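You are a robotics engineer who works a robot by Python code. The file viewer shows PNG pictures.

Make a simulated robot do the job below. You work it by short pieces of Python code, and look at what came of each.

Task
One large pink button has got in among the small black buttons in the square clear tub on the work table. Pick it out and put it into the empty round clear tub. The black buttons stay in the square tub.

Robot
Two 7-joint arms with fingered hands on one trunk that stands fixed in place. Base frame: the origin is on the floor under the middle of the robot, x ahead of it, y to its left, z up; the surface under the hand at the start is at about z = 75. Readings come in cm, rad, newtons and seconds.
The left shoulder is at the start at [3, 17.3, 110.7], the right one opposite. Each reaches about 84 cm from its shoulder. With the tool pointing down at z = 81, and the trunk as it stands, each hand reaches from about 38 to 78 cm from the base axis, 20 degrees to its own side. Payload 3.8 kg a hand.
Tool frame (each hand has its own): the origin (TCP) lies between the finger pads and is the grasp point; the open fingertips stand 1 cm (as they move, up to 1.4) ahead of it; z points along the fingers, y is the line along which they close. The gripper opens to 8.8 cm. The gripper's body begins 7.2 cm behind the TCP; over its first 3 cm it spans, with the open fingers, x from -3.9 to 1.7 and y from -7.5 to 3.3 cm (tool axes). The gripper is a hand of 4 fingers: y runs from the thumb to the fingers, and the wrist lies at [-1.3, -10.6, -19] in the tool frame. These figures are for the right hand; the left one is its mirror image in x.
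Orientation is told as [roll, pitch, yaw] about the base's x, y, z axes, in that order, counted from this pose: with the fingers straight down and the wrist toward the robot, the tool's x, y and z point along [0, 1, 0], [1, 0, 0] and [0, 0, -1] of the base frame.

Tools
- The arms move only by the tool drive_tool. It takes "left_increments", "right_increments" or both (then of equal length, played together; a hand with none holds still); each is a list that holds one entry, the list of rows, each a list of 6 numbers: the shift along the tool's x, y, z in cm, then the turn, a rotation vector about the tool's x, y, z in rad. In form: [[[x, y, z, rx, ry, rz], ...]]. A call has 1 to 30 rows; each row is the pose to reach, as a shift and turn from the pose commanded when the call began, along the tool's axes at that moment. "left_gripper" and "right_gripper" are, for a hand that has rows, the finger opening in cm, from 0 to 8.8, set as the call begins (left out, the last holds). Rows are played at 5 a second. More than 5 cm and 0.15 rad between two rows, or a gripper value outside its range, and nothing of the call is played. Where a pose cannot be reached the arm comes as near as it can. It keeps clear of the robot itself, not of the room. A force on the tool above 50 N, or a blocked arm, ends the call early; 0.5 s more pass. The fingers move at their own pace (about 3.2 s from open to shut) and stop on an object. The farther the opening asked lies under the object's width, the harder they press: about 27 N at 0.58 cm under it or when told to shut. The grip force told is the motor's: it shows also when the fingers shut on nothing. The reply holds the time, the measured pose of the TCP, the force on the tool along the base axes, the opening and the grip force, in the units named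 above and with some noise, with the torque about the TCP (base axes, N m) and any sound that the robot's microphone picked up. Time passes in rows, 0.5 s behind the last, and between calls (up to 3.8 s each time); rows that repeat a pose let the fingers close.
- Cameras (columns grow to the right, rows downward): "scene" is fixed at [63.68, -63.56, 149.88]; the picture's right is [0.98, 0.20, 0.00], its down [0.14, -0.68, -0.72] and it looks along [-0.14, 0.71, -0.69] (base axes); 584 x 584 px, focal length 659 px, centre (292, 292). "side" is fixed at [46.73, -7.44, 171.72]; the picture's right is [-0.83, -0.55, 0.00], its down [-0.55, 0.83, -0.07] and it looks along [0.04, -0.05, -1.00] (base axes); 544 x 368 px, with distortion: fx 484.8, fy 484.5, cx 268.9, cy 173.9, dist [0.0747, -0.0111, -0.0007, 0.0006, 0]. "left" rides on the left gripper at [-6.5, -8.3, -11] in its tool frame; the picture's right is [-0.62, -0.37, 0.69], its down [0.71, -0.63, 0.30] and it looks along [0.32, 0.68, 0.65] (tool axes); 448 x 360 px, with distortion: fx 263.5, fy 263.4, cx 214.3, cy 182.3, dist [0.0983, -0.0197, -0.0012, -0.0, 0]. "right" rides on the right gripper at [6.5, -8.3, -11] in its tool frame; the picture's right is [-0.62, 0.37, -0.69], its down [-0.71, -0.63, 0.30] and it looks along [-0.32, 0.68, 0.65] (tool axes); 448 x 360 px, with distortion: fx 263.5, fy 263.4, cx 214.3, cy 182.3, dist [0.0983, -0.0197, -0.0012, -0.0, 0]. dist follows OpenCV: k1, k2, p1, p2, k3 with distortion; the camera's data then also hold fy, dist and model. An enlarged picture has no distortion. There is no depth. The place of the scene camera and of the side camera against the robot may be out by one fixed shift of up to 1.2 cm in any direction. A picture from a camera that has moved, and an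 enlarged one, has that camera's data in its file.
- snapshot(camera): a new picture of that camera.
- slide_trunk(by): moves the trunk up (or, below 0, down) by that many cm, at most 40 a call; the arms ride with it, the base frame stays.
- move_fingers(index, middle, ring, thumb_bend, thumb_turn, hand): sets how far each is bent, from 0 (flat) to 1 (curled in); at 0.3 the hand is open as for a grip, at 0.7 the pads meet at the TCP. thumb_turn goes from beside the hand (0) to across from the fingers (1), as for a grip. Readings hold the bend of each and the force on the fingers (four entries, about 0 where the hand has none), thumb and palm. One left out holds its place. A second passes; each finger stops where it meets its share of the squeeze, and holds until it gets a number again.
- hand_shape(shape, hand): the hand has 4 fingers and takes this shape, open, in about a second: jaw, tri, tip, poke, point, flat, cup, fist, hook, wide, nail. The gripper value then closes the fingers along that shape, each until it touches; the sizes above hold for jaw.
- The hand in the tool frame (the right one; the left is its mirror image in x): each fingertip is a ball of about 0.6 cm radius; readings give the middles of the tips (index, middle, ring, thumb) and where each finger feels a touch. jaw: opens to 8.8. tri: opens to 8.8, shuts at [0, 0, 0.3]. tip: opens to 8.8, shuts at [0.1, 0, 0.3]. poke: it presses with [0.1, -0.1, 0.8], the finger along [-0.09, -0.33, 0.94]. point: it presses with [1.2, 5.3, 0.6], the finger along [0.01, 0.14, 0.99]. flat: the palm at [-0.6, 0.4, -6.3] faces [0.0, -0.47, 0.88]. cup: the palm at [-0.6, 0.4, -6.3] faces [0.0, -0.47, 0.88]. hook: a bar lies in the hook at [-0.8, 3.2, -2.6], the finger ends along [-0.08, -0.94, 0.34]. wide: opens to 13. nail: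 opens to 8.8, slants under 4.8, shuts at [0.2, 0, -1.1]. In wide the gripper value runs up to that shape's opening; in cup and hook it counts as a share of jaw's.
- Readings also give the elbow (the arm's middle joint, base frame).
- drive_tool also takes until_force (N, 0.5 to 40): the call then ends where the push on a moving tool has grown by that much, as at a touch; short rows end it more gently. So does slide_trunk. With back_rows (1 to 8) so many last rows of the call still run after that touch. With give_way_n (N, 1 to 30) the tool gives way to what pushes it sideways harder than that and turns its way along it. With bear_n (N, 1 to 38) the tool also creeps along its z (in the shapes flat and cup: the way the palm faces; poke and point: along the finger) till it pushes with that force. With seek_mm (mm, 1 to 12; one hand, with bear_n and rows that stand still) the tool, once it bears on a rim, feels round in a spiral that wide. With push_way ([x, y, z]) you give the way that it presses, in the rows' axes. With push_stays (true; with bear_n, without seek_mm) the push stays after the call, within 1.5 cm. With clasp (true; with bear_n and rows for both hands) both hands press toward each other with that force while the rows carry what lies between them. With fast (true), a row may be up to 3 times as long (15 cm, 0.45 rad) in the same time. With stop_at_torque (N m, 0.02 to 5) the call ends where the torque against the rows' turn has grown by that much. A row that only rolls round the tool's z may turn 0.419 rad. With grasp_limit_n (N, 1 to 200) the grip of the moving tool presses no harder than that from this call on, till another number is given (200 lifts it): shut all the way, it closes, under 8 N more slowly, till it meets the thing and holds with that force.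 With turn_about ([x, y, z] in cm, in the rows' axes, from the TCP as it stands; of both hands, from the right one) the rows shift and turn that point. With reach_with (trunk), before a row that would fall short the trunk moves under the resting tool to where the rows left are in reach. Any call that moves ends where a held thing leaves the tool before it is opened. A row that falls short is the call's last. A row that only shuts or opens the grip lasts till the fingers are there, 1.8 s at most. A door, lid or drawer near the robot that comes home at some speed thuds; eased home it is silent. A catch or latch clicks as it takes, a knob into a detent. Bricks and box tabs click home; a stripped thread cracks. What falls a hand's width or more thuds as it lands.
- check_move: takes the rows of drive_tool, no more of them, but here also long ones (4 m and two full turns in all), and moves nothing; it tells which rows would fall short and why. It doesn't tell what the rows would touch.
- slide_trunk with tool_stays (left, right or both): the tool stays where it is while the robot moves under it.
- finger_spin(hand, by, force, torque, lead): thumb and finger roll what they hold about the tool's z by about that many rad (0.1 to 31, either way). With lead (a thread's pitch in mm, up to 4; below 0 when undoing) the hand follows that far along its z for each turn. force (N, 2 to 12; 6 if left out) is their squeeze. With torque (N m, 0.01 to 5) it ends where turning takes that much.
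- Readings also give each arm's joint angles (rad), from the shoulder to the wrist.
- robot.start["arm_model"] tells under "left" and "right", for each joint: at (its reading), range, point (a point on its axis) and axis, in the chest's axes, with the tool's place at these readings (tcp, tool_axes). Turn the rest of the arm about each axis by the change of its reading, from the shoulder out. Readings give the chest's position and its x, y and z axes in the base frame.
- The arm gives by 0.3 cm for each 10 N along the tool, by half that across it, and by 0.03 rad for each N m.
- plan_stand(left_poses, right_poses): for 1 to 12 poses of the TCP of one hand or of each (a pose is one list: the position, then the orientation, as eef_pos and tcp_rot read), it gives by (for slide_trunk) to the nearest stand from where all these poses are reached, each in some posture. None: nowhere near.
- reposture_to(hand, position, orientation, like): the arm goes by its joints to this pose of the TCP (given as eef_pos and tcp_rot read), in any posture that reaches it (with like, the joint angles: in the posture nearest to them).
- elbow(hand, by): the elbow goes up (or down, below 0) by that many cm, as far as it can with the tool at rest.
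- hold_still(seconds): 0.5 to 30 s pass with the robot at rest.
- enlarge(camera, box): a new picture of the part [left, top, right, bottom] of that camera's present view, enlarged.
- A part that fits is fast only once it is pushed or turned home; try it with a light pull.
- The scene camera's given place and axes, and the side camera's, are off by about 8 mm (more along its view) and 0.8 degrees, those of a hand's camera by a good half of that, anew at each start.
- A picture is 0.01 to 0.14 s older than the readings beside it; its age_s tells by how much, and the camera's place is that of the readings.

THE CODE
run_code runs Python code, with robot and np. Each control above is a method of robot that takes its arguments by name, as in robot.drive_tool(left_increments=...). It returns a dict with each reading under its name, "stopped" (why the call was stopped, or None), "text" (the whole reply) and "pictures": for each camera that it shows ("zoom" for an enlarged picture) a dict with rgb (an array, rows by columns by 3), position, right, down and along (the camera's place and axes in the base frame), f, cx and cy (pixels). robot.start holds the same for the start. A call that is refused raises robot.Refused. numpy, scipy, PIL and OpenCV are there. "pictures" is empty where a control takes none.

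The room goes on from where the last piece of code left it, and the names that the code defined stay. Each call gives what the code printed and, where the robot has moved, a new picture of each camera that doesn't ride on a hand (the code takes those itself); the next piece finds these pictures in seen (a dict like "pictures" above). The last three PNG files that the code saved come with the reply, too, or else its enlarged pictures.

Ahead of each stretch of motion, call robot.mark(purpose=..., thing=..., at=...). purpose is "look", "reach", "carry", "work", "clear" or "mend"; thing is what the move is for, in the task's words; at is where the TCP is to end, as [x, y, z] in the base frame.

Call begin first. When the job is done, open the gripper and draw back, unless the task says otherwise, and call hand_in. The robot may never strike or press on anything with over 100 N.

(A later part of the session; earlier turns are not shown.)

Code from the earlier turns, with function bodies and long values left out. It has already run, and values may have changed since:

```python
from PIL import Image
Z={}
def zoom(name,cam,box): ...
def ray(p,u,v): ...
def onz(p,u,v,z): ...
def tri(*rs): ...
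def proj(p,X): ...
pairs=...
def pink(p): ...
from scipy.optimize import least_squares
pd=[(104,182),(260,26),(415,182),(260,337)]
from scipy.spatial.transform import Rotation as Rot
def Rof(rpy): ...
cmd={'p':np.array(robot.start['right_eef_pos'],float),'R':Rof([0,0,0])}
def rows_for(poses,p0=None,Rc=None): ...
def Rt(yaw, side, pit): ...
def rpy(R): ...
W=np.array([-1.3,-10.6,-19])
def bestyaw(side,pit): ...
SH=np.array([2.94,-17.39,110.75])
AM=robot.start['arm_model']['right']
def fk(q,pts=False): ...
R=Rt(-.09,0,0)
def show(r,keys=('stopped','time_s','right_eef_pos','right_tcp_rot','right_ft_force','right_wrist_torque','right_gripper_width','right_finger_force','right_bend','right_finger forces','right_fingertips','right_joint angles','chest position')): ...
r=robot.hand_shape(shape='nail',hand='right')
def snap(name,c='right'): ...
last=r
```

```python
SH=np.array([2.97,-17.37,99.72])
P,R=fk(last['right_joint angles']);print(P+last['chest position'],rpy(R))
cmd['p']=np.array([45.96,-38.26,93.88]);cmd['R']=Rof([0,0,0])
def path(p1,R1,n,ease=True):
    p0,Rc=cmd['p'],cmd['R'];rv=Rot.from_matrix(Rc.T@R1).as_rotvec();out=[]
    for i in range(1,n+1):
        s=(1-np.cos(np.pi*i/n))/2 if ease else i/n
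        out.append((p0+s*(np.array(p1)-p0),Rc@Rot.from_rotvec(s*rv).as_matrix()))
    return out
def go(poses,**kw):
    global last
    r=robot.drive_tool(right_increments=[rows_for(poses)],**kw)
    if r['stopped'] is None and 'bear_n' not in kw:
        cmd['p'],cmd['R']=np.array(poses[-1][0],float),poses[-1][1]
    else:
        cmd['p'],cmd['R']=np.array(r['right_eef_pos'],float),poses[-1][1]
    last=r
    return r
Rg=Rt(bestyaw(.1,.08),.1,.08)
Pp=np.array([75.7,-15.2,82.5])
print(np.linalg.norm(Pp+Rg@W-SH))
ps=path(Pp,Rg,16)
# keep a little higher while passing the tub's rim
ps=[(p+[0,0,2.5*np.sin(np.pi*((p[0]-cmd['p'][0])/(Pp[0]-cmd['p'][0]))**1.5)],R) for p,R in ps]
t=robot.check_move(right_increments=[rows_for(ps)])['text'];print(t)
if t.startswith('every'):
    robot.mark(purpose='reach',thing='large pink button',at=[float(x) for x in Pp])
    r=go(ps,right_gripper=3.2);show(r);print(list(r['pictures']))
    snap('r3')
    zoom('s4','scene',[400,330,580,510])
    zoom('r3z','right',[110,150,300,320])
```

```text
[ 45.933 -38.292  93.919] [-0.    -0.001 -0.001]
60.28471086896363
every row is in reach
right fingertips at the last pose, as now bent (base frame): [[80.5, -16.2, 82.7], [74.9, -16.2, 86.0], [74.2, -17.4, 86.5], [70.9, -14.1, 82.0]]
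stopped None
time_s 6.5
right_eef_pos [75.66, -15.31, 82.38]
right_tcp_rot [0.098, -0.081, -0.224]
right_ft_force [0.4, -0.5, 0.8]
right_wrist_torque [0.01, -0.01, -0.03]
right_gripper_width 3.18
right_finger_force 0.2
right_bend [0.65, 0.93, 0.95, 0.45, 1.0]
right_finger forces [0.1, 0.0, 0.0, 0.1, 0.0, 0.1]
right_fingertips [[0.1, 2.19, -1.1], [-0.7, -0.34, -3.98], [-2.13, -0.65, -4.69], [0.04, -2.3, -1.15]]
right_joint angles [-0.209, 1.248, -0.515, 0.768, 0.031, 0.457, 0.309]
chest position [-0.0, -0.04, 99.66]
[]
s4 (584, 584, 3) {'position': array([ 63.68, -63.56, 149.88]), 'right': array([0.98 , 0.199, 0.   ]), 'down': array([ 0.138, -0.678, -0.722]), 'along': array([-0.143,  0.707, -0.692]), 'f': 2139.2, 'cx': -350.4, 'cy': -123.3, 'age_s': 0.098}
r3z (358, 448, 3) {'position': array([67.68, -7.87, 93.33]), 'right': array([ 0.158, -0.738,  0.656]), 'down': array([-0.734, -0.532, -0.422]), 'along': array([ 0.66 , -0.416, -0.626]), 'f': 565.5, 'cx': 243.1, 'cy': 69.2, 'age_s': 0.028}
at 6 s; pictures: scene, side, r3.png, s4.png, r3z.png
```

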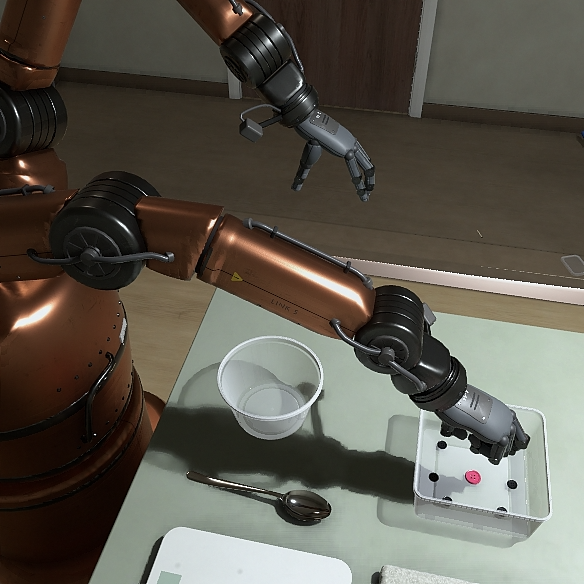

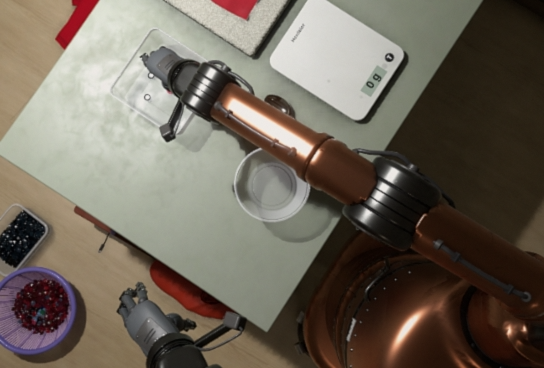

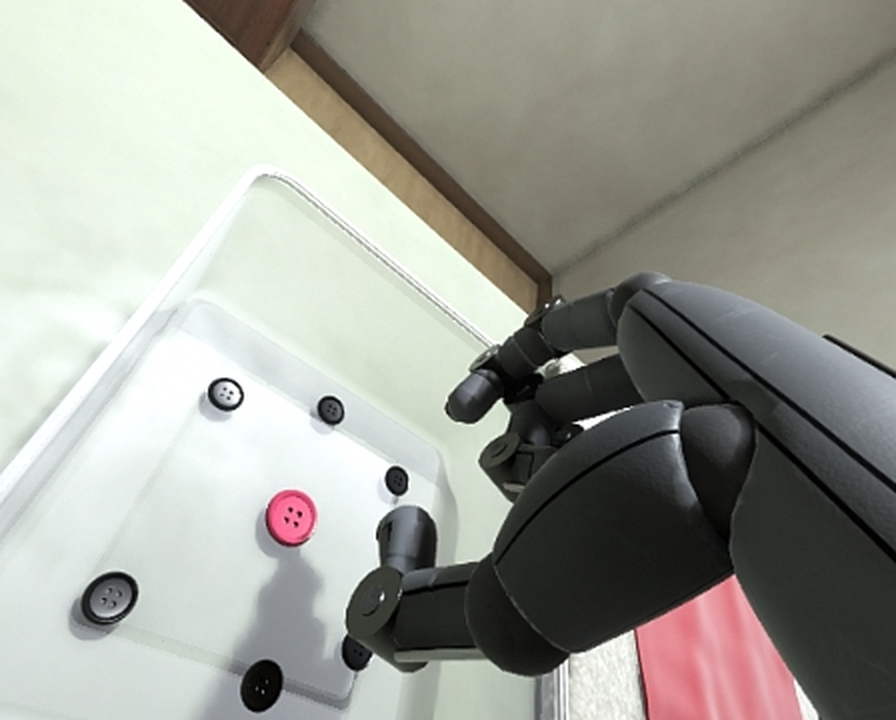

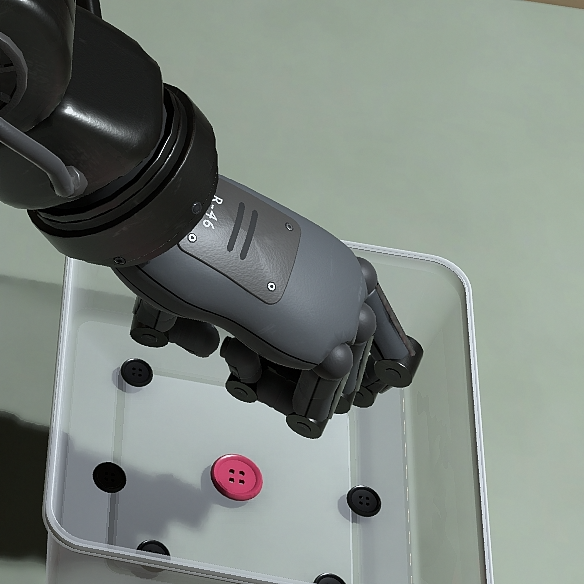

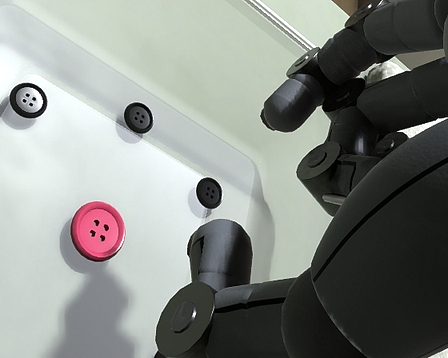

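```python
st3=last
zoom('r3t','right',[165,240,255,340])
zoom('r3i','right',[210,150,300,240])
zoom('s4t','scene',[435,400,535,470])
for k in ['r3t','r3i']:
    Image.fromarray((255*(Z[k]['rgb']/255.)**0.6).astype(np.uint8)).resize((896,716),Image.LANCZOS).save(k+'.png')
Image.fromarray((255*(Z['s4t']['rgb']/255.)**0.55).astype(np.uint8)).resize((1168,1168),Image.LANCZOS).save('s4t.png')
Rm=Rof(st3['right_tcp_rot']);Pm=np.array(st3['right_eef_pos'])
tips=Pm+np.array(st3['right_fingertips'])@Rm.T
print(tips)
for k in ['r3t','r3i','s4t']:print(k,proj(Z[k],tips)*2)
```

```text
r3t (358, 448, 3) {'position': array([67.68, -7.87, 93.33]), 'right': array([ 0.158, -0.738,  0.656]), 'down': array([-0.734, -0.532, -0.422]), 'along': array([ 0.66 , -0.416, -0.626]), 'f': 983.8, 'cx': 239.7, 'cy': -214.3, 'age_s': 0.028}
r3i (358, 448, 3) {'position': array([67.68, -7.87, 93.33]), 'right': array([ 0.158, -0.738,  0.656]), 'down': array([-0.734, -0.532, -0.422]), 'along': array([ 0.66 , -0.416, -0.626]), 'f': 1051.6, 'cx': 63.1, 'cy': 128.8, 'age_s': 0.028}
s4t (584, 584, 3) {'position': array([ 63.68, -63.56, 149.88]), 'right': array([0.98 , 0.199, 0.   ]), 'down': array([ 0.138, -0.678, -0.722]), 'along': array([-0.143,  0.707, -0.692]), 'f': 3850.5, 'cx': -835.1, 'cy': -543.1, 'age_s': 0.098}
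[[ 77.699 -15.783  83.658]
 [ 74.781 -16.224  86.232]
 [ 74.104 -17.6    86.772]
 [ 73.318 -14.851  83.339]]
r3t [[ 611.052 -314.017]
 [ 888.93   -81.733]
 [1096.593   83.426]
 [ 399.964  149.935]]
r3i [[266.925 380.08 ]
 [563.953 628.372]
 [785.928 804.912]
 [ 41.289 876.006]]
s4t [[635.195 629.976]
 [387.178 469.09 ]
 [324.938 541.637]
 [191.403 499.484]]
at 6 s; pictures: r3t.png, r3i.png, s4t.png
```

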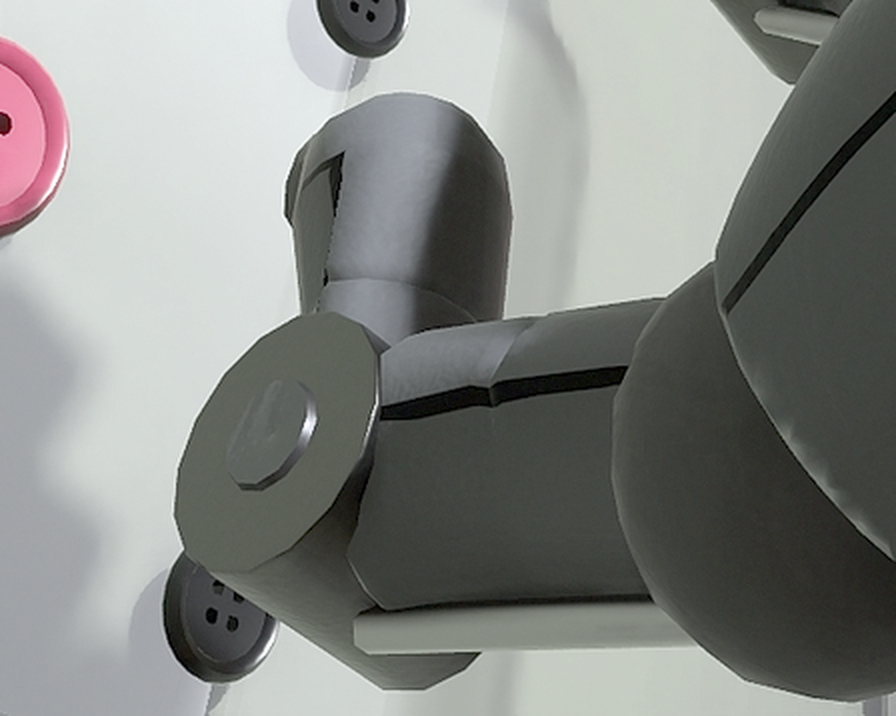

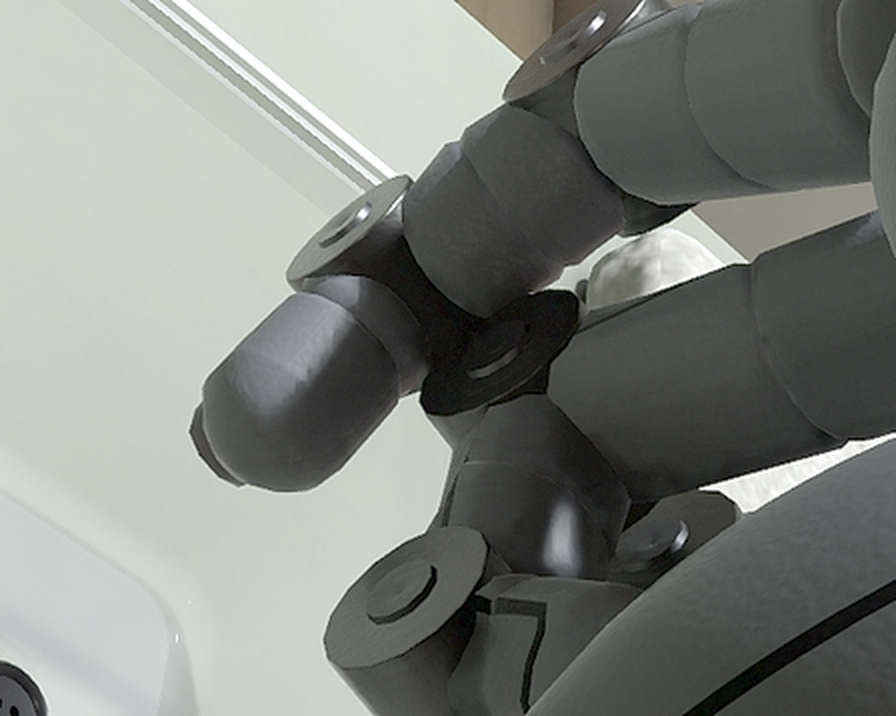

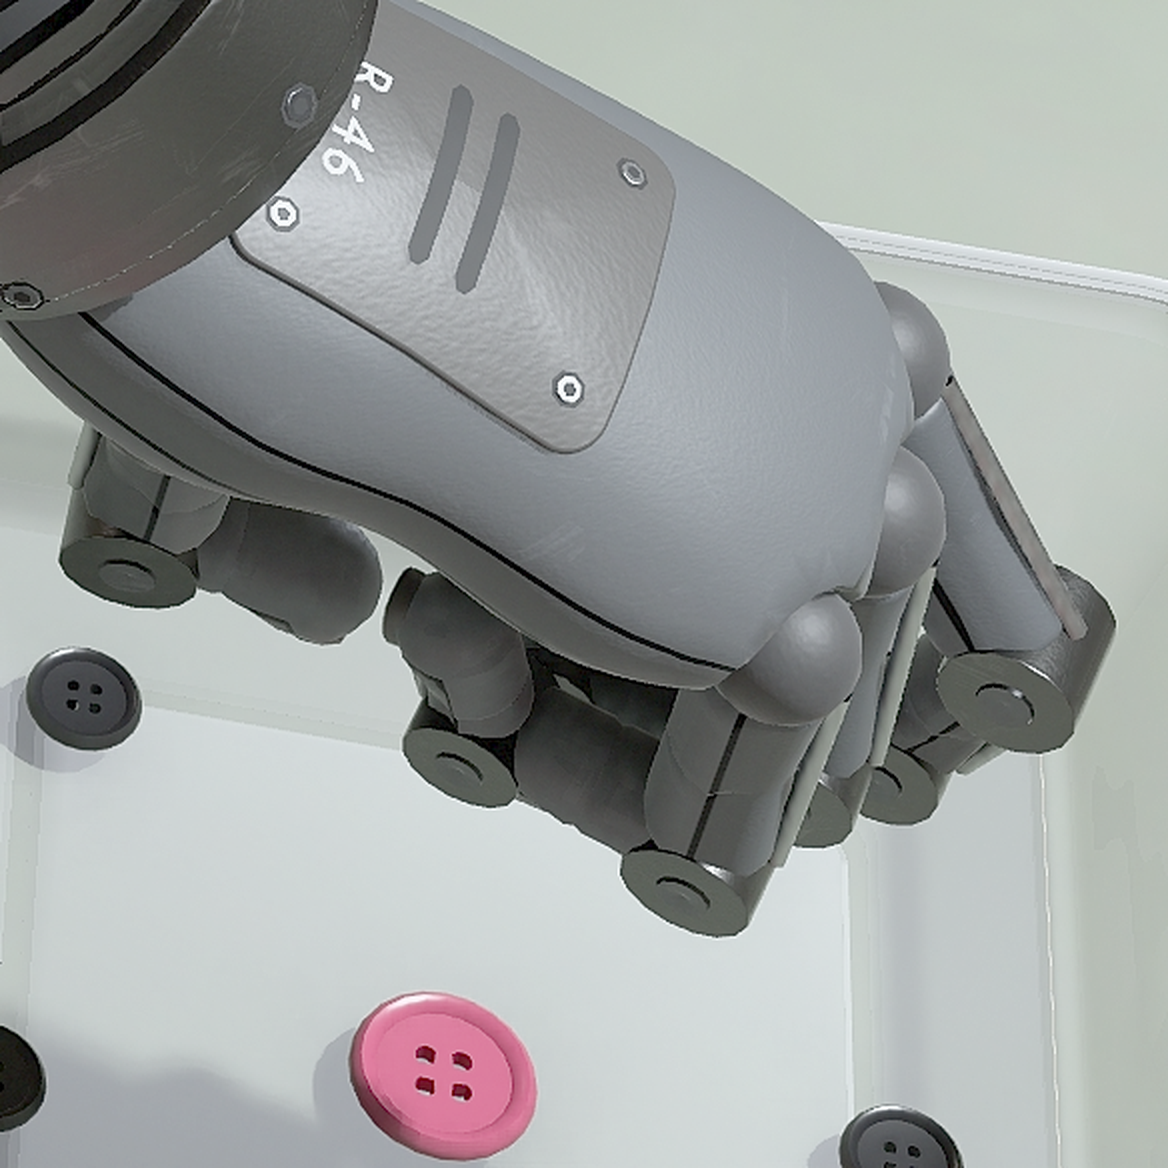

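```python
st0=robot.start
def adj(p,x):
    # x: shift (camera axes, cm) and turn (camera axes, rad)
    C=np.array([p['right'],p['down'],p['along']]).T
    q=dict(p);q['position']=np.array(p['position'])+C@x[:3]
    C2=C@Rot.from_rotvec(x[3:]).as_matrix()
    q['right'],q['down'],q['along']=C2.T
    return q
def tipsof(st,h='right'):
    return np.array(st[h+'_eef_pos'])+np.array(st[h+'_fingertips'])@Rof(st[h+'_tcp_rot']).T
def camof(k): return {'s':0,'d':1,'r':2,'l':3}[k[0]]
names=['pink','a','b','c','d','e','f']
obs=[]
for k,(a,b) in pairs.items():
    if k not in 'de': obs.append(('s1',k,a))
    obs.append(('d1',k,b))
for k,v in dict(pink=(210.5,127),a=(94,81),b=(193,53),c=(265.5,106.5),d=(300.5,171),f=(159.5,169)).items(): obs.append(('r1',k,v))
for k,v in dict(pink=(352,72.5),c=(252,46),b=(207,144)).items(): obs.append(('l1',k,v))
for k,v in dict(a=(110,597.5),f=(262,686)).items(): obs.append(('r3',k,(v[0]/2,v[1]/2)))
for k,v in dict(pink=(99,230.5),b=(28.5,100.5),c=(138.5,117.5),d=(209,192.5)).items(): obs.append(('r3z',k,v))
CAMT=np.array([6.5,-8.3,-11])
known=[('r3t',tipsof(st3)[3],(404/2,197/2)),('r3i',tipsof(st3)[0],(283/2,410/2)),('s4t',tipsof(st3)[3],(320/2,577/2)),
 ('sl',tipsof(st0,'left')[3],(82,434)),('sl',tipsof(st0,'left')[0],(437,483)),
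 ('ri',tipsof(st0)[0],(110,178)),('ri',tipsof(st0)[1],(160,246)),('ri',tipsof(st0)[2],(228,301))]
def bundle(obs,known):
    def res(x):
        cs=x[:24].reshape(4,6);pts=x[24:].reshape(-1,3);out=[]
        for k,n,uv in obs:
            o,d=ray(adj(Z[k],cs[camof(k)]),*uv);X=pts[names.index(n)]
            out+=list(np.cross(X-o,d)/(0.05+ (0.001*np.linalg.norm(X-o) if k[0] in 'rl' else 0)))
        for k,X,uv in known:
            o,d=ray(adj(Z[k],cs[camof(k)]),*uv);out+=list(np.cross(X-o,d)/0.07)
        out+=list((cs[:2]/[.9,.9,1.2,.012,.012,.012]).ravel())+list((cs[2:]/[.3,.3,.4,.006,.006,.006]).ravel())
        out+=list((pts[1:,2]-pts[1:,2].mean())/0.02)+[(pts[0,2]-pts[1:,2].mean()-.08)/.06]
        return np.array(out)
    x0=np.r_[np.zeros(24),np.array([tri(ray(Z['s1'],*pairs[n][0]),ray(Z['d1'],*pairs[n][1]))[0] for n in names]).ravel()]
    s=least_squares(res,x0)
    sd=np.sqrt(np.diag(np.linalg.inv(s.jac.T@s.jac)))
    print('cost',s.cost,len(s.fun));print(s.x[:24].reshape(4,6));print(s.x[24:].reshape(-1,3));print('sd',sd[24:27])
    print(np.linalg.norm(s.fun[:3*(len(obs)+len(known))].reshape(-1,3),axis=1))
    return s.x[:24].reshape(4,6),s.x[24:].reshape(-1,3)
CS,PT=bundle(obs,known)
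def A(k): return adj(Z[k],CS[camof(k)])
# finger joints in the tool frame
def tool_on_x(k,uv,x,st=st3):
    o,d=ray(A(k),*uv);R=Rof(st['right_tcp_rot']);o=R.T@(o-st['right_eef_pos']);d=R.T@d
    return o+d*(x-o[0])/d[0]
for w in (.6,.7,.8):
    print(w,'thumb joint',tool_on_x('r3t',(278/2,441/2),0.04+w),tool_on_x('s4t',(128/2,570/2),0.04-w))
    print(w,'index joint',tool_on_x('r3i',(349/2,231/2),0.3+w),tool_on_x('s4t',(880/2,783/2),0.3-w))
print('thumb nail',tool_on_x('s4t',(320/2,643/2),-.3),tool_on_x('r3t',(287/2,190/2),.3))
print('index nail',tool_on_x('r3i',(193/2,425/2),.4),tool_on_x('r3i',(228/2,480/2),-.2))
print('ring pip',tool_on_x('s4t',(684/2,892/2),-3.2),'middle dip',tool_on_x('r3i',(405/2,596/2),-.15))
for z in [82,82.5,83,83.5]:
    out=[]
    for k,pp in (('s2',[(72,255),(300,66),(514,240),(300,413),(120,138),(450,114),(460,352),(130,358)]),('d2',pd)):
        P=np.array([onz(A(k),*q,z)[:2] for q in pp])
        s=least_squares(lambda x:np.linalg.norm(P-x[:2],axis=1)-x[2],[50,-15,7]);out.append(s.x)
    print(z,out)
print('round bottom',tri(ray(A('s2'),298,373),ray(A('d2'),259,189)))
for a,b in [((100,47),(300,326)),((491,108),(117,204)),((513,463),(240,24)),((70,385),(423,143))]:
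    print(tri(ray(A('s1'),*a),ray(A('d1'),*b))[0])
e=pink(Z['r3z']);print(e)
```

```text
cost 8.958851798635092 136
[[-0.324 -0.006  0.384  0.008 -0.01  -0.   ]
 [-0.303  0.241  0.581 -0.005 -0.003  0.007]
 [-0.062 -0.199  0.7   -0.007 -0.001 -0.009]
 [ 0.167 -0.091 -0.298  0.003  0.005  0.001]]
[[ 75.915 -15.315  75.591]
 [ 71.91  -11.264  75.508]
 [ 78.931 -11.287  75.506]
 [ 80.722 -15.326  75.506]
 [ 79.403 -19.312  75.506]
 [ 72.87  -19.316  75.507]
 [ 71.082 -16.313  75.51 ]]
sd [0.07  0.068 0.109]
[0.056 0.236 0.089 0.08  0.244 0.385 0.288 0.093 0.17  0.    0.249 0.262
 0.488 0.258 0.102 0.291 0.475 0.746 0.383 0.264 0.094 0.124 0.474 0.108
 0.224 0.252 0.108 0.276 1.161 0.383 0.326 0.409 0.281 0.367 1.314]
0.6 thumb joint [ 0.64  -4.286 -1.96 ] [-0.56  -4.125 -1.229]
0.6 index joint [ 0.9    2.721 -2.129] [-0.3    3.331 -1.08 ]
0.7 thumb joint [ 0.74  -4.347 -2.107] [-0.66  -4.106 -1.396]
0.7 index joint [ 1.     2.532 -2.28 ] [-0.4    3.332 -1.246]
0.8 thumb joint [ 0.84  -4.409 -2.254] [-0.76  -4.087 -1.563]
0.8 index joint [ 1.1    2.344 -2.43 ] [-0.5    3.334 -1.413]
thumb nail [-0.3   -2.182 -0.52 ] [ 0.3   -2.343 -0.323]
index nail [ 0.4    1.764 -0.66 ] [-0.2    1.841 -0.478]
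ring pip [-3.2    1.891 -2.935] middle dip [-0.15   0.044 -2.843]
82 [array([48.57 , -9.499,  6.996]), array([ 48.638, -10.224,   6.941])]
82.5 [array([48.679, -9.897,  6.944]), array([ 48.628, -10.207,   6.902])]
83 [array([ 48.788, -10.296,   6.892]), array([ 48.618, -10.189,   6.863])]
83.5 [array([ 48.897, -10.694,   6.84 ]), array([ 48.608, -10.172,   6.824])]
round bottom (array([ 48.604, -10.106,  75.321]), [np.float64(0.03324345081902654), np.float64(0.033243450819022885)])
[68.725 -8.096 81.398]
[83.211 -8.195 81.546]
[ 83.226 -22.56   81.196]
[ 68.727 -22.567  81.044]
((97.63900756835938, 229.64447021484375), (51.80471420288086, 57.83382034301758), 175.5643310546875)
at 6 s; pictures: none, as the robot has not moved
```

```python
Rg=Rt(bestyaw(.08,.03),.08,.03)
B=np.array([PT[0,0],PT[0,1],75.42])
G=B-Rg@np.array([0.1,-0.04,-0.5])
print(G,rpy(Rg),np.linalg.norm(G+Rg@W-SH))
P,R=fk(last['right_joint angles']);print(P+last['chest position'],rpy(R),rpy(cmd['R']))
cmd['p']=np.array([75.67,-15.26,82.43])
Pq=G+[0,0,.6]
ps=path(Pq,Rg,9)
t=robot.check_move(right_increments=[rows_for(ps+[(G,Rg)])])['text'];print(t)
if t.startswith('every'):
    robot.mark(purpose='reach',thing='large pink button',at=[float(x) for x in G])
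    r=go(ps,until_force=6);show(r);st4=r
    snap('r4')
    zoom('s5','scene',[400,380,570,550])
    zoom('r4z','right',[160,170,280,300])
```

```text
[ 75.956 -15.385  74.915] [ 0.08  -0.03  -0.216] 61.8245901830945
[ 75.537 -15.234  82.394] [ 0.099 -0.08  -0.223] [ 0.1   -0.08  -0.227]
every row is in reach
right fingertips at the last pose, as now bent (base frame): [[78.1, -15.8, 76.2], [75.4, -16.2, 78.9], [74.7, -17.6, 79.5], [73.7, -14.8, 76.1]]
stopped None
time_s 10.3
right_eef_pos [75.93, -15.23, 75.51]
right_tcp_rot [0.078, -0.038, -0.22]
right_ft_force [0.2, 0.4, 0.5]
right_wrist_torque [-0.01, 0.03, -0.01]
right_gripper_width 3.18
right_finger_force 0.1
right_bend [0.65, 0.93, 0.95, 0.45, 1.0]
right_finger forces [0.0, 0.0, 0.0, 0.0, 0.0, 0.1]
right_fingertips [[0.1, 2.19, -1.1], [-0.7, -0.34, -3.98], [-2.13, -0.65, -4.69], [0.04, -2.3, -1.15]]
right_joint angles [-0.126, 1.435, -0.508, 0.553, 0.031, 0.515, 0.323]
chest position [-0.0, -0.04, 99.66]
s5 (584, 584, 3) {'position': array([ 63.68, -63.56, 149.88]), 'right': array([0.98 , 0.199, 0.   ]), 'down': array([ 0.138, -0.678, -0.722]), 'along': array([-0.143,  0.707, -0.692]), 'f': 2265.0, 'cx': -371.0, 'cy': -302.3, 'age_s': 0.093}
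r4z (358, 448, 3) {'position': array([68.54, -7.78, 86.67]), 'right': array([ 0.19 , -0.732,  0.654]), 'down': array([-0.752, -0.537, -0.383]), 'along': array([ 0.631, -0.42 , -0.652]), 'f': 737.1, 'cx': 208.2, 'cy': 34.3, 'age_s': 0.022}
at 10 s; pictures: scene, side, r4.png, s5.png, r4z.png
```

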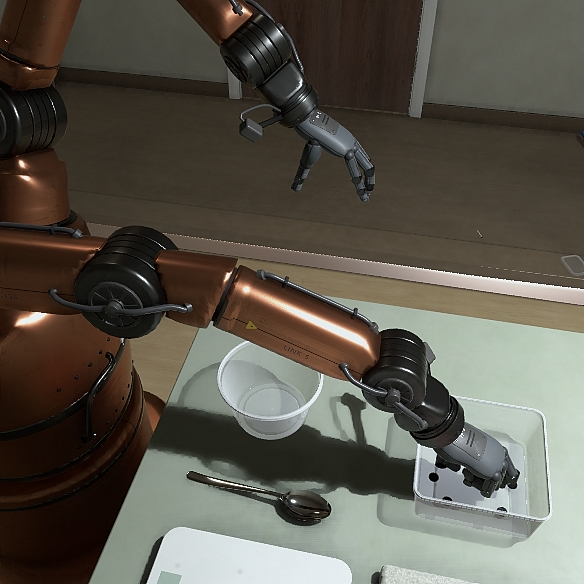

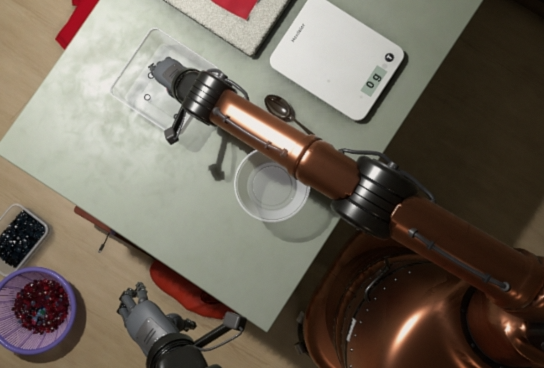

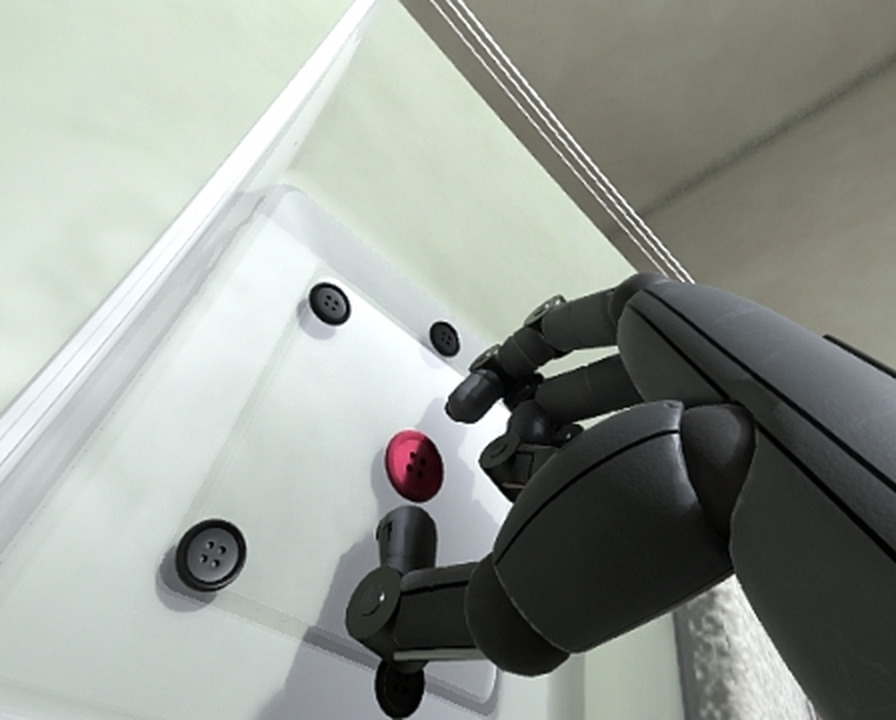

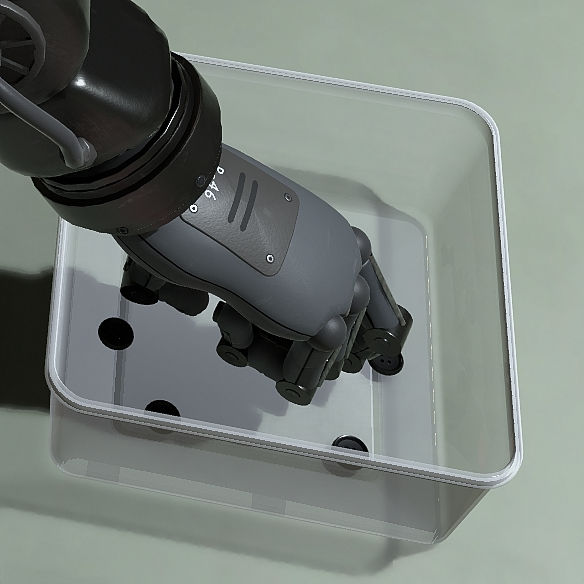

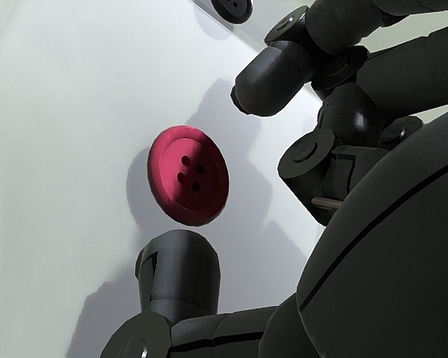

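```python
obs2=obs+[('r4z','pink',(191,173.5)),('r4','a',(212.5/2,554/2)),('r4','b',(331/2,303/2)),('r4','c',(445/2,338.5/2))]
known2=known+[('r4z',tipsof(st4)[3],(180,267)),('r4z',tipsof(st4)[0],(263,88))]
CS,PT=bundle(obs2,known2)
R4=Rof(st4['right_tcp_rot'])
print('button in tool',R4.T@(PT[0]-st4['right_eef_pos']))
for z in (75.4,75.6,75.8): print(z,R4.T@(onz(A('r4z'),191,173.5,z)-st4['right_eef_pos']))
print(tipsof(st4),tipsof(st4)[[0,3]].mean(0))
P,R=fk(st4['right_joint angles']);print(P+last['chest position'],rpy(R))
```

```text
cost 13.345060841549087 154
[[-0.421  0.189  0.473  0.011 -0.009 -0.001]
 [-0.328  0.198  0.592 -0.006 -0.004  0.007]
 [-0.064 -0.175  0.695 -0.006 -0.001 -0.008]
 [ 0.15  -0.092 -0.272  0.003  0.004  0.   ]]
[[ 75.943 -15.259  75.612]
 [ 71.942 -11.219  75.537]
 [ 78.955 -11.239  75.536]
 [ 80.742 -15.268  75.532]
 [ 79.412 -19.266  75.535]
 [ 72.892 -19.264  75.535]
 [ 71.101 -16.269  75.538]]
sd [0.063 0.062 0.089]
[0.185 0.382 0.035 0.212 0.255 0.348 0.411 0.177 0.373 0.    0.34  0.11
 0.584 0.344 0.111 0.274 0.331 0.838 0.348 0.287 0.139 0.824 0.834 0.762
 0.878 0.552 0.431 0.974 0.849 0.728 0.955 0.125 1.229 0.756 0.407 0.483
 0.234 0.462 1.304 1.1   1.17 ]
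button in tool [-0.018  0.023 -0.103]
75.4 [-0.09   0.209  0.111]
75.6 [ 0.031  0.06  -0.086]
75.8 [ 0.152 -0.088 -0.283]
[[ 78.028 -15.685  76.697]
 [ 75.233 -16.107  79.408]
 [ 74.586 -17.48   79.992]
 [ 73.634 -14.767  76.571]] [ 75.831 -15.226  76.634]
[ 75.876 -15.255  75.648] [ 0.08  -0.037 -0.22 ]
at 10 s; pictures: none, as the robot has not moved
```

```python
robot.mark(purpose='reach',thing='large pink button',at=[76.0,-15.3,74.9])
dn=[float(x) for x in Rg.T@np.array([0,0,-1.])]
p=cmd['p']+np.array([0.06,-0.05,0])
r=go([(p,Rg)]*6,bear_n=3,push_way=dn)
print('\n'.join(l for l in r['text'].split('\n') if not l.startswith('left')))
ff=r['right_finger forces']
if r['right_eef_pos'][2]<75.15 and ff[0]>0.3 and ff[4]>0.3:
    r=go([(cmd['p'],Rg)]*8,bear_n=3,push_way=dn,right_gripper=0,grasp_limit_n=5)
    print('\n'.join(l for l in r['text'].split('\n') if not l.startswith('left')))
st5=r
snap('r5');zoom('s6','scene',[400,380,570,550]);zoom('r5z','right',[170,185,270,285])
```

```text
time_s: 12.0
right_eef_pos: [76.06, -15.3, 74.83]
right_tcp_rot: [0.074, -0.028, -0.212]
right_ft_force: [-1.0, -0.2, 2.6]
right_mean force: [-0.31, -0.08, 0.64]
right_wrist_torque: [0.05, 0.02, -0.01]
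right_gripper_width: 3.2
right_finger_force: 0.1
right_shape: nail
right_bend: [0.65, 0.93, 0.95, 0.46, 1.0]
right_finger forces: [0.1, 0.0, 0.0, 0.0, 2.6, 0.0]
right_fingertips: [[0.1, 2.19, -1.1], [-0.7, -0.34, -3.98], [-2.13, -0.65, -4.69], [0.13, -2.31, -1.21]]
right_touch: [-, -, -, [-0.18, -2.18, -0.51]]
right_joint angles: [-0.103, 1.471, -0.499, 0.483, 0.031, 0.55, 0.309]
right_elbow: [35.48, -15.98, 100.31]
right joints allow a turn about the tool's z of: [0.175, -0.349]
trunk travel left (down, up): [-0.4, 58.6]
chest position: [-0.01, -0.04, 99.66]
chest axes: [[1.0, 0.0, -0.0002], [0.0, 1.0, 0.0], [0.0002, 0.0, 1.0]]
s6 (584, 584, 3) {'position': array([ 63.68, -63.56, 149.88]), 'right': array([0.98 , 0.199, 0.   ]), 'down': array([ 0.138, -0.678, -0.722]), 'along': array([-0.143,  0.707, -0.692]), 'f': 2265.0, 'cx': -371.0, 'cy': -302.3, 'age_s': 0.065}
r5z (358, 448, 3) {'position': array([68.68, -7.82, 86.14]), 'right': array([ 0.2  , -0.728,  0.655]), 'down': array([-0.751, -0.544, -0.375]), 'along': array([ 0.629, -0.417, -0.656]), 'f': 956.2, 'cx': 203.5, 'cy': -9.9, 'age_s': 0.027}
at 12 s; pictures: scene, side, r5.png, s6.png, r5z.png
```

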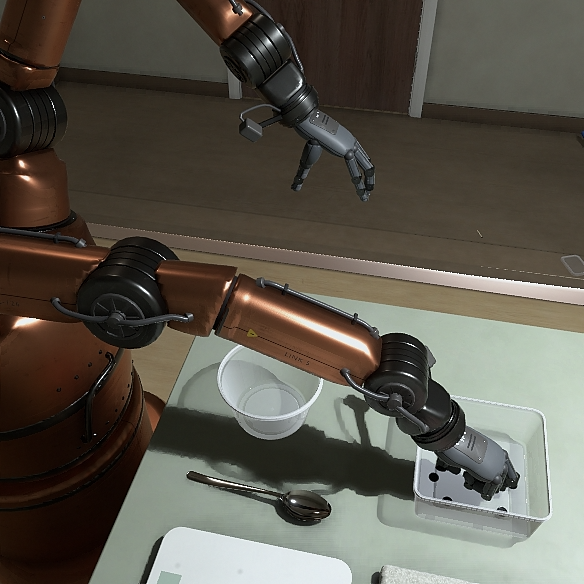

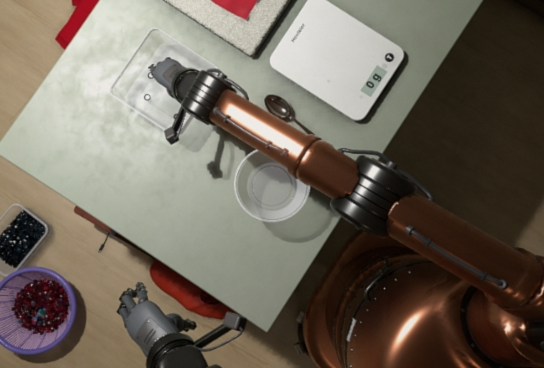

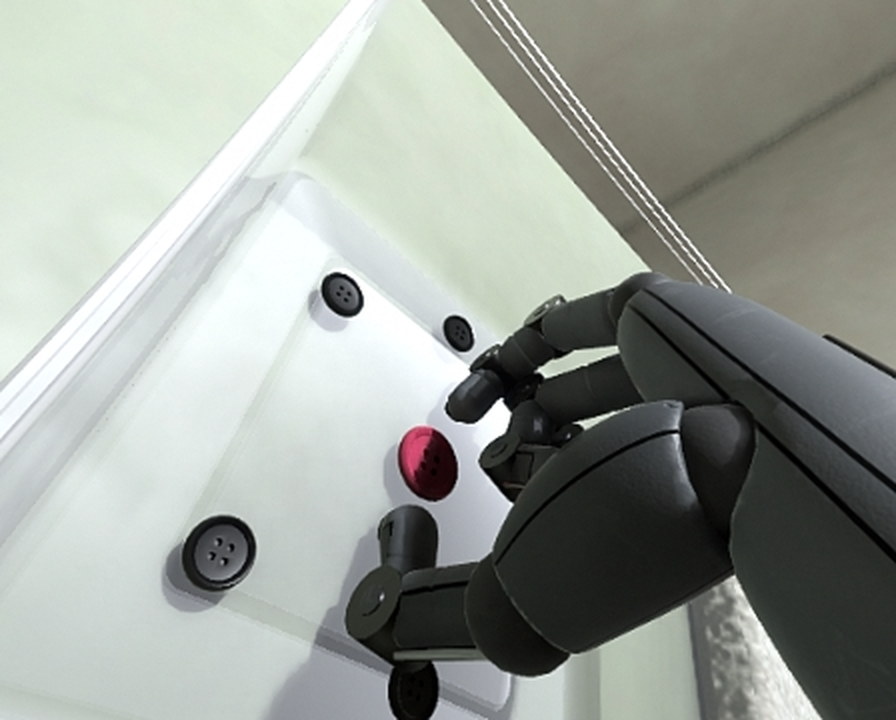

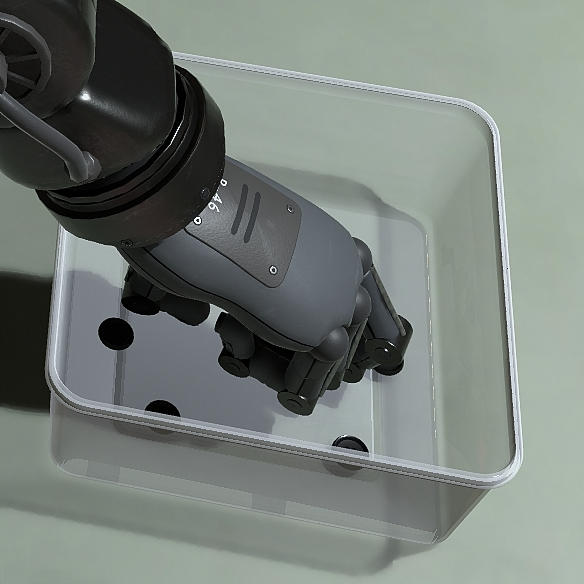

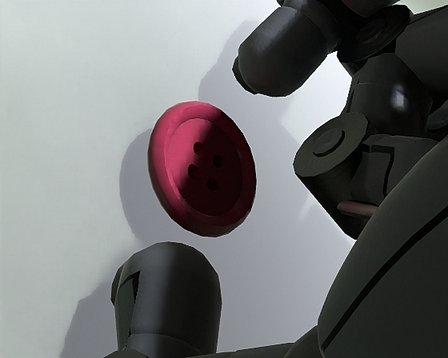

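```python
def rt(r): print(r['stopped']);print('\n'.join(l for l in r['text'].split('\n') if not l.startswith(('left','chest','trunk'))))
r=go([(cmd['p'],Rg)]*8,bear_n=3,push_way=dn,right_gripper=0,grasp_limit_n=5)
rt(r);st6=r
snap('r6');zoom('s7','scene',[400,380,570,550]);zoom('r6z','right',[170,185,270,285])
```

```text
None
time_s: 14.6
right_eef_pos: [76.08, -15.29, 74.85]
right_tcp_rot: [0.078, -0.03, -0.21]
right_ft_force: [-0.4, 0.4, 3.8]
right_mean force: [-0.49, -0.19, 3.12]
right_wrist_torque: [-0.01, 0.0, 0.01]
right_gripper_width: 1.45
right_finger_force: 5.1
right_shape: nail
right_bend: [0.73, 0.99, 1.0, 0.5, 1.0]
right_finger forces: [5.7, 0.1, 0.1, 0.0, 6.6, 0.0]
right_fingertips: [[0.31, 1.17, -1.04], [-0.67, -0.21, -4.79], [-2.08, -0.52, -5.28], [0.22, -1.45, -1.18]]
right_touch: [[-0.02, 0.81, -0.62], -, -, [0.05, -1.13, -0.68]]
right_joint angles: [-0.103, 1.471, -0.499, 0.483, 0.031, 0.548, 0.309]
right_elbow: [35.37, -15.85, 100.33]
right joints allow a turn about the tool's z of: [0.175, -0.349]
s7 (584, 584, 3) {'position': array([ 63.68, -63.56, 149.88]), 'right': array([0.98 , 0.199, 0.   ]), 'down': array([ 0.138, -0.678, -0.722]), 'along': array([-0.143,  0.707, -0.692]), 'f': 2265.0, 'cx': -371.0, 'cy': -302.3, 'age_s': 0.072}
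r6z (358, 448, 3) {'position': array([68.68, -7.81, 86.15]), 'right': array([ 0.199, -0.729,  0.655]), 'down': array([-0.75 , -0.543, -0.376]), 'along': array([ 0.63 , -0.417, -0.655]), 'f': 956.2, 'cx': 203.5, 'cy': -9.9, 'age_s': 0.035}
at 15 s; pictures: scene, side, r6.png, s7.png, r6z.png
```

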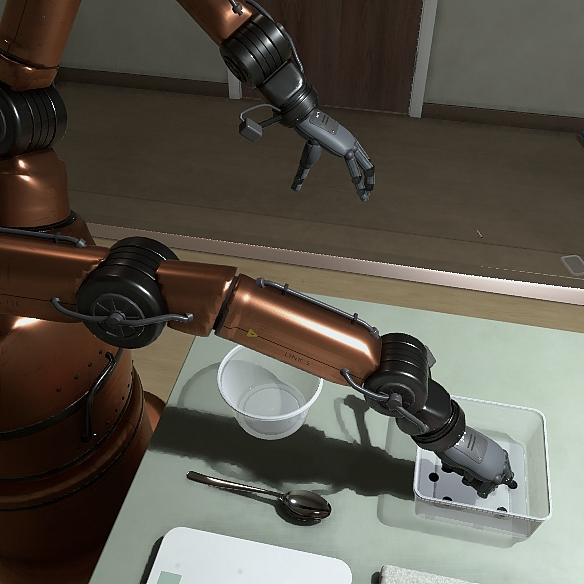

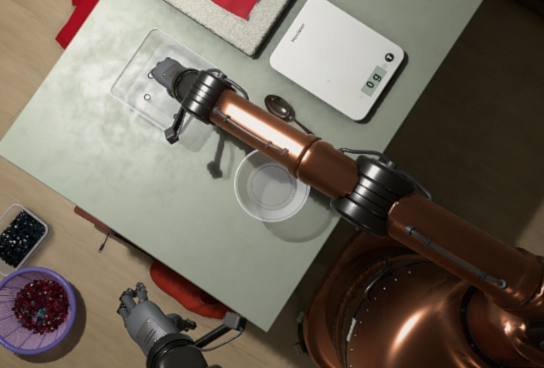

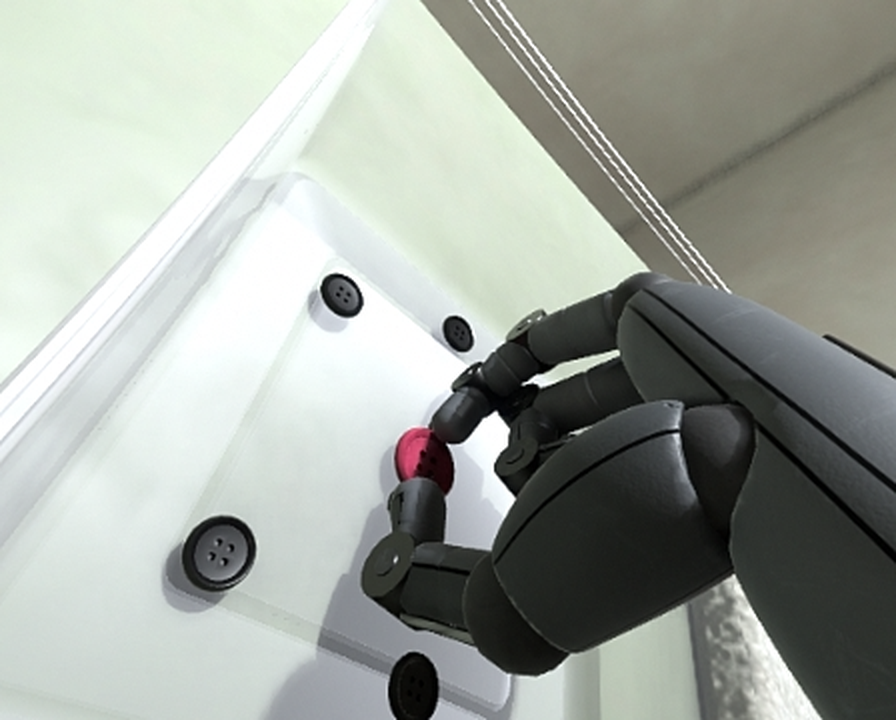

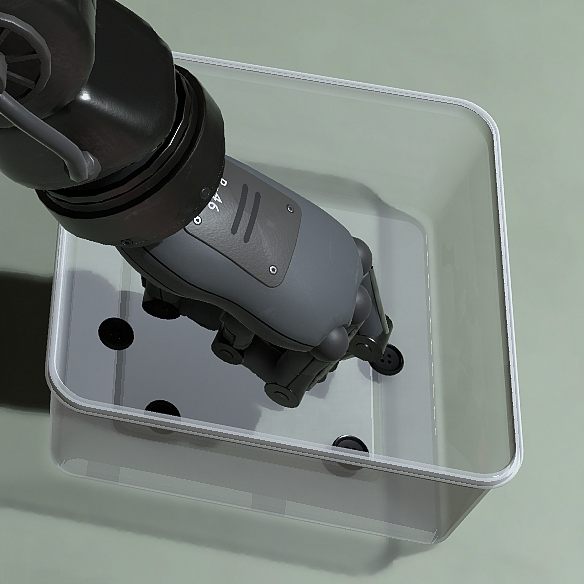

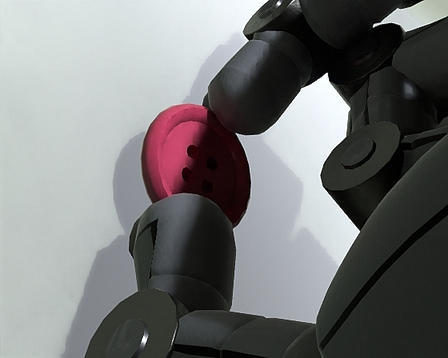

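```python
p0=cmd['p'].copy()
ps=[(p0+[-0.03*max(0,i-7)**2,0,min(0.8*i-0.4,11.2)],Rg) for i in range(1,15)]
t=robot.check_move(right_increments=[rows_for(ps)])['text'];print(t)
if t.startswith('every'):
    robot.mark(purpose='carry',thing='large pink button',at=[float(x) for x in ps[-1][0]])
    r=go(ps);rt(r);st7=r
    snap('r7');zoom('s8','scene',[400,380,570,550]);zoom('r7z','right',[170,185,270,285])
```

```text
every row is in reach
right fingertips at the last pose, as now bent (base frame): [[75.7, -15.4, 86.7], [74.0, -16.3, 90.4], [73.3, -17.7, 90.8], [73.0, -14.9, 86.9]]
None
time_s: 17.8
right_eef_pos: [74.48, -15.42, 85.65]
right_tcp_rot: [0.078, -0.03, -0.21]
right_ft_force: [-0.1, 0.2, 0.2]
right_wrist_torque: [0.0, 0.0, -0.01]
right_gripper_width: 1.37
right_finger_force: 5.4
right_shape: nail
right_bend: [0.73, 0.99, 1.0, 0.5, 1.0]
right_finger forces: [4.7, 0.0, 0.1, 0.0, 4.9, 0.0]
right_fingertips: [[0.31, 1.17, -1.04], [-0.67, -0.21, -4.79], [-2.08, -0.52, -5.28], [0.15, -1.56, -1.12]]
right_touch: [[-0.03, 0.81, -0.53], -, -, [0.1, -1.09, -0.51]]
right_joint angles: [-0.229, 1.183, -0.506, 0.771, 0.01, 0.572, 0.29]
right_elbow: [33.51, -15.62, 110.48]
right joints allow a turn about the tool's z of: [0.524, -0.698]
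s8 (584, 584, 3) {'position': array([ 63.68, -63.56, 149.88]), 'right': array([0.98 , 0.199, 0.   ]), 'down': array([ 0.138, -0.678, -0.722]), 'along': array([-0.143,  0.707, -0.692]), 'f': 2265.0, 'cx': -371.0, 'cy': -302.3, 'age_s': 0.088}
r7z (358, 448, 3) {'position': array([67.07, -7.94, 96.85]), 'right': array([ 0.201, -0.73 ,  0.654]), 'down': array([-0.751, -0.543, -0.376]), 'along': array([ 0.63 , -0.415, -0.657]), 'f': 956.2, 'cx': 203.5, 'cy': -9.9, 'age_s': 0.051}
at 18 s; pictures: scene, side, r7.png, s8.png, r7z.png
```

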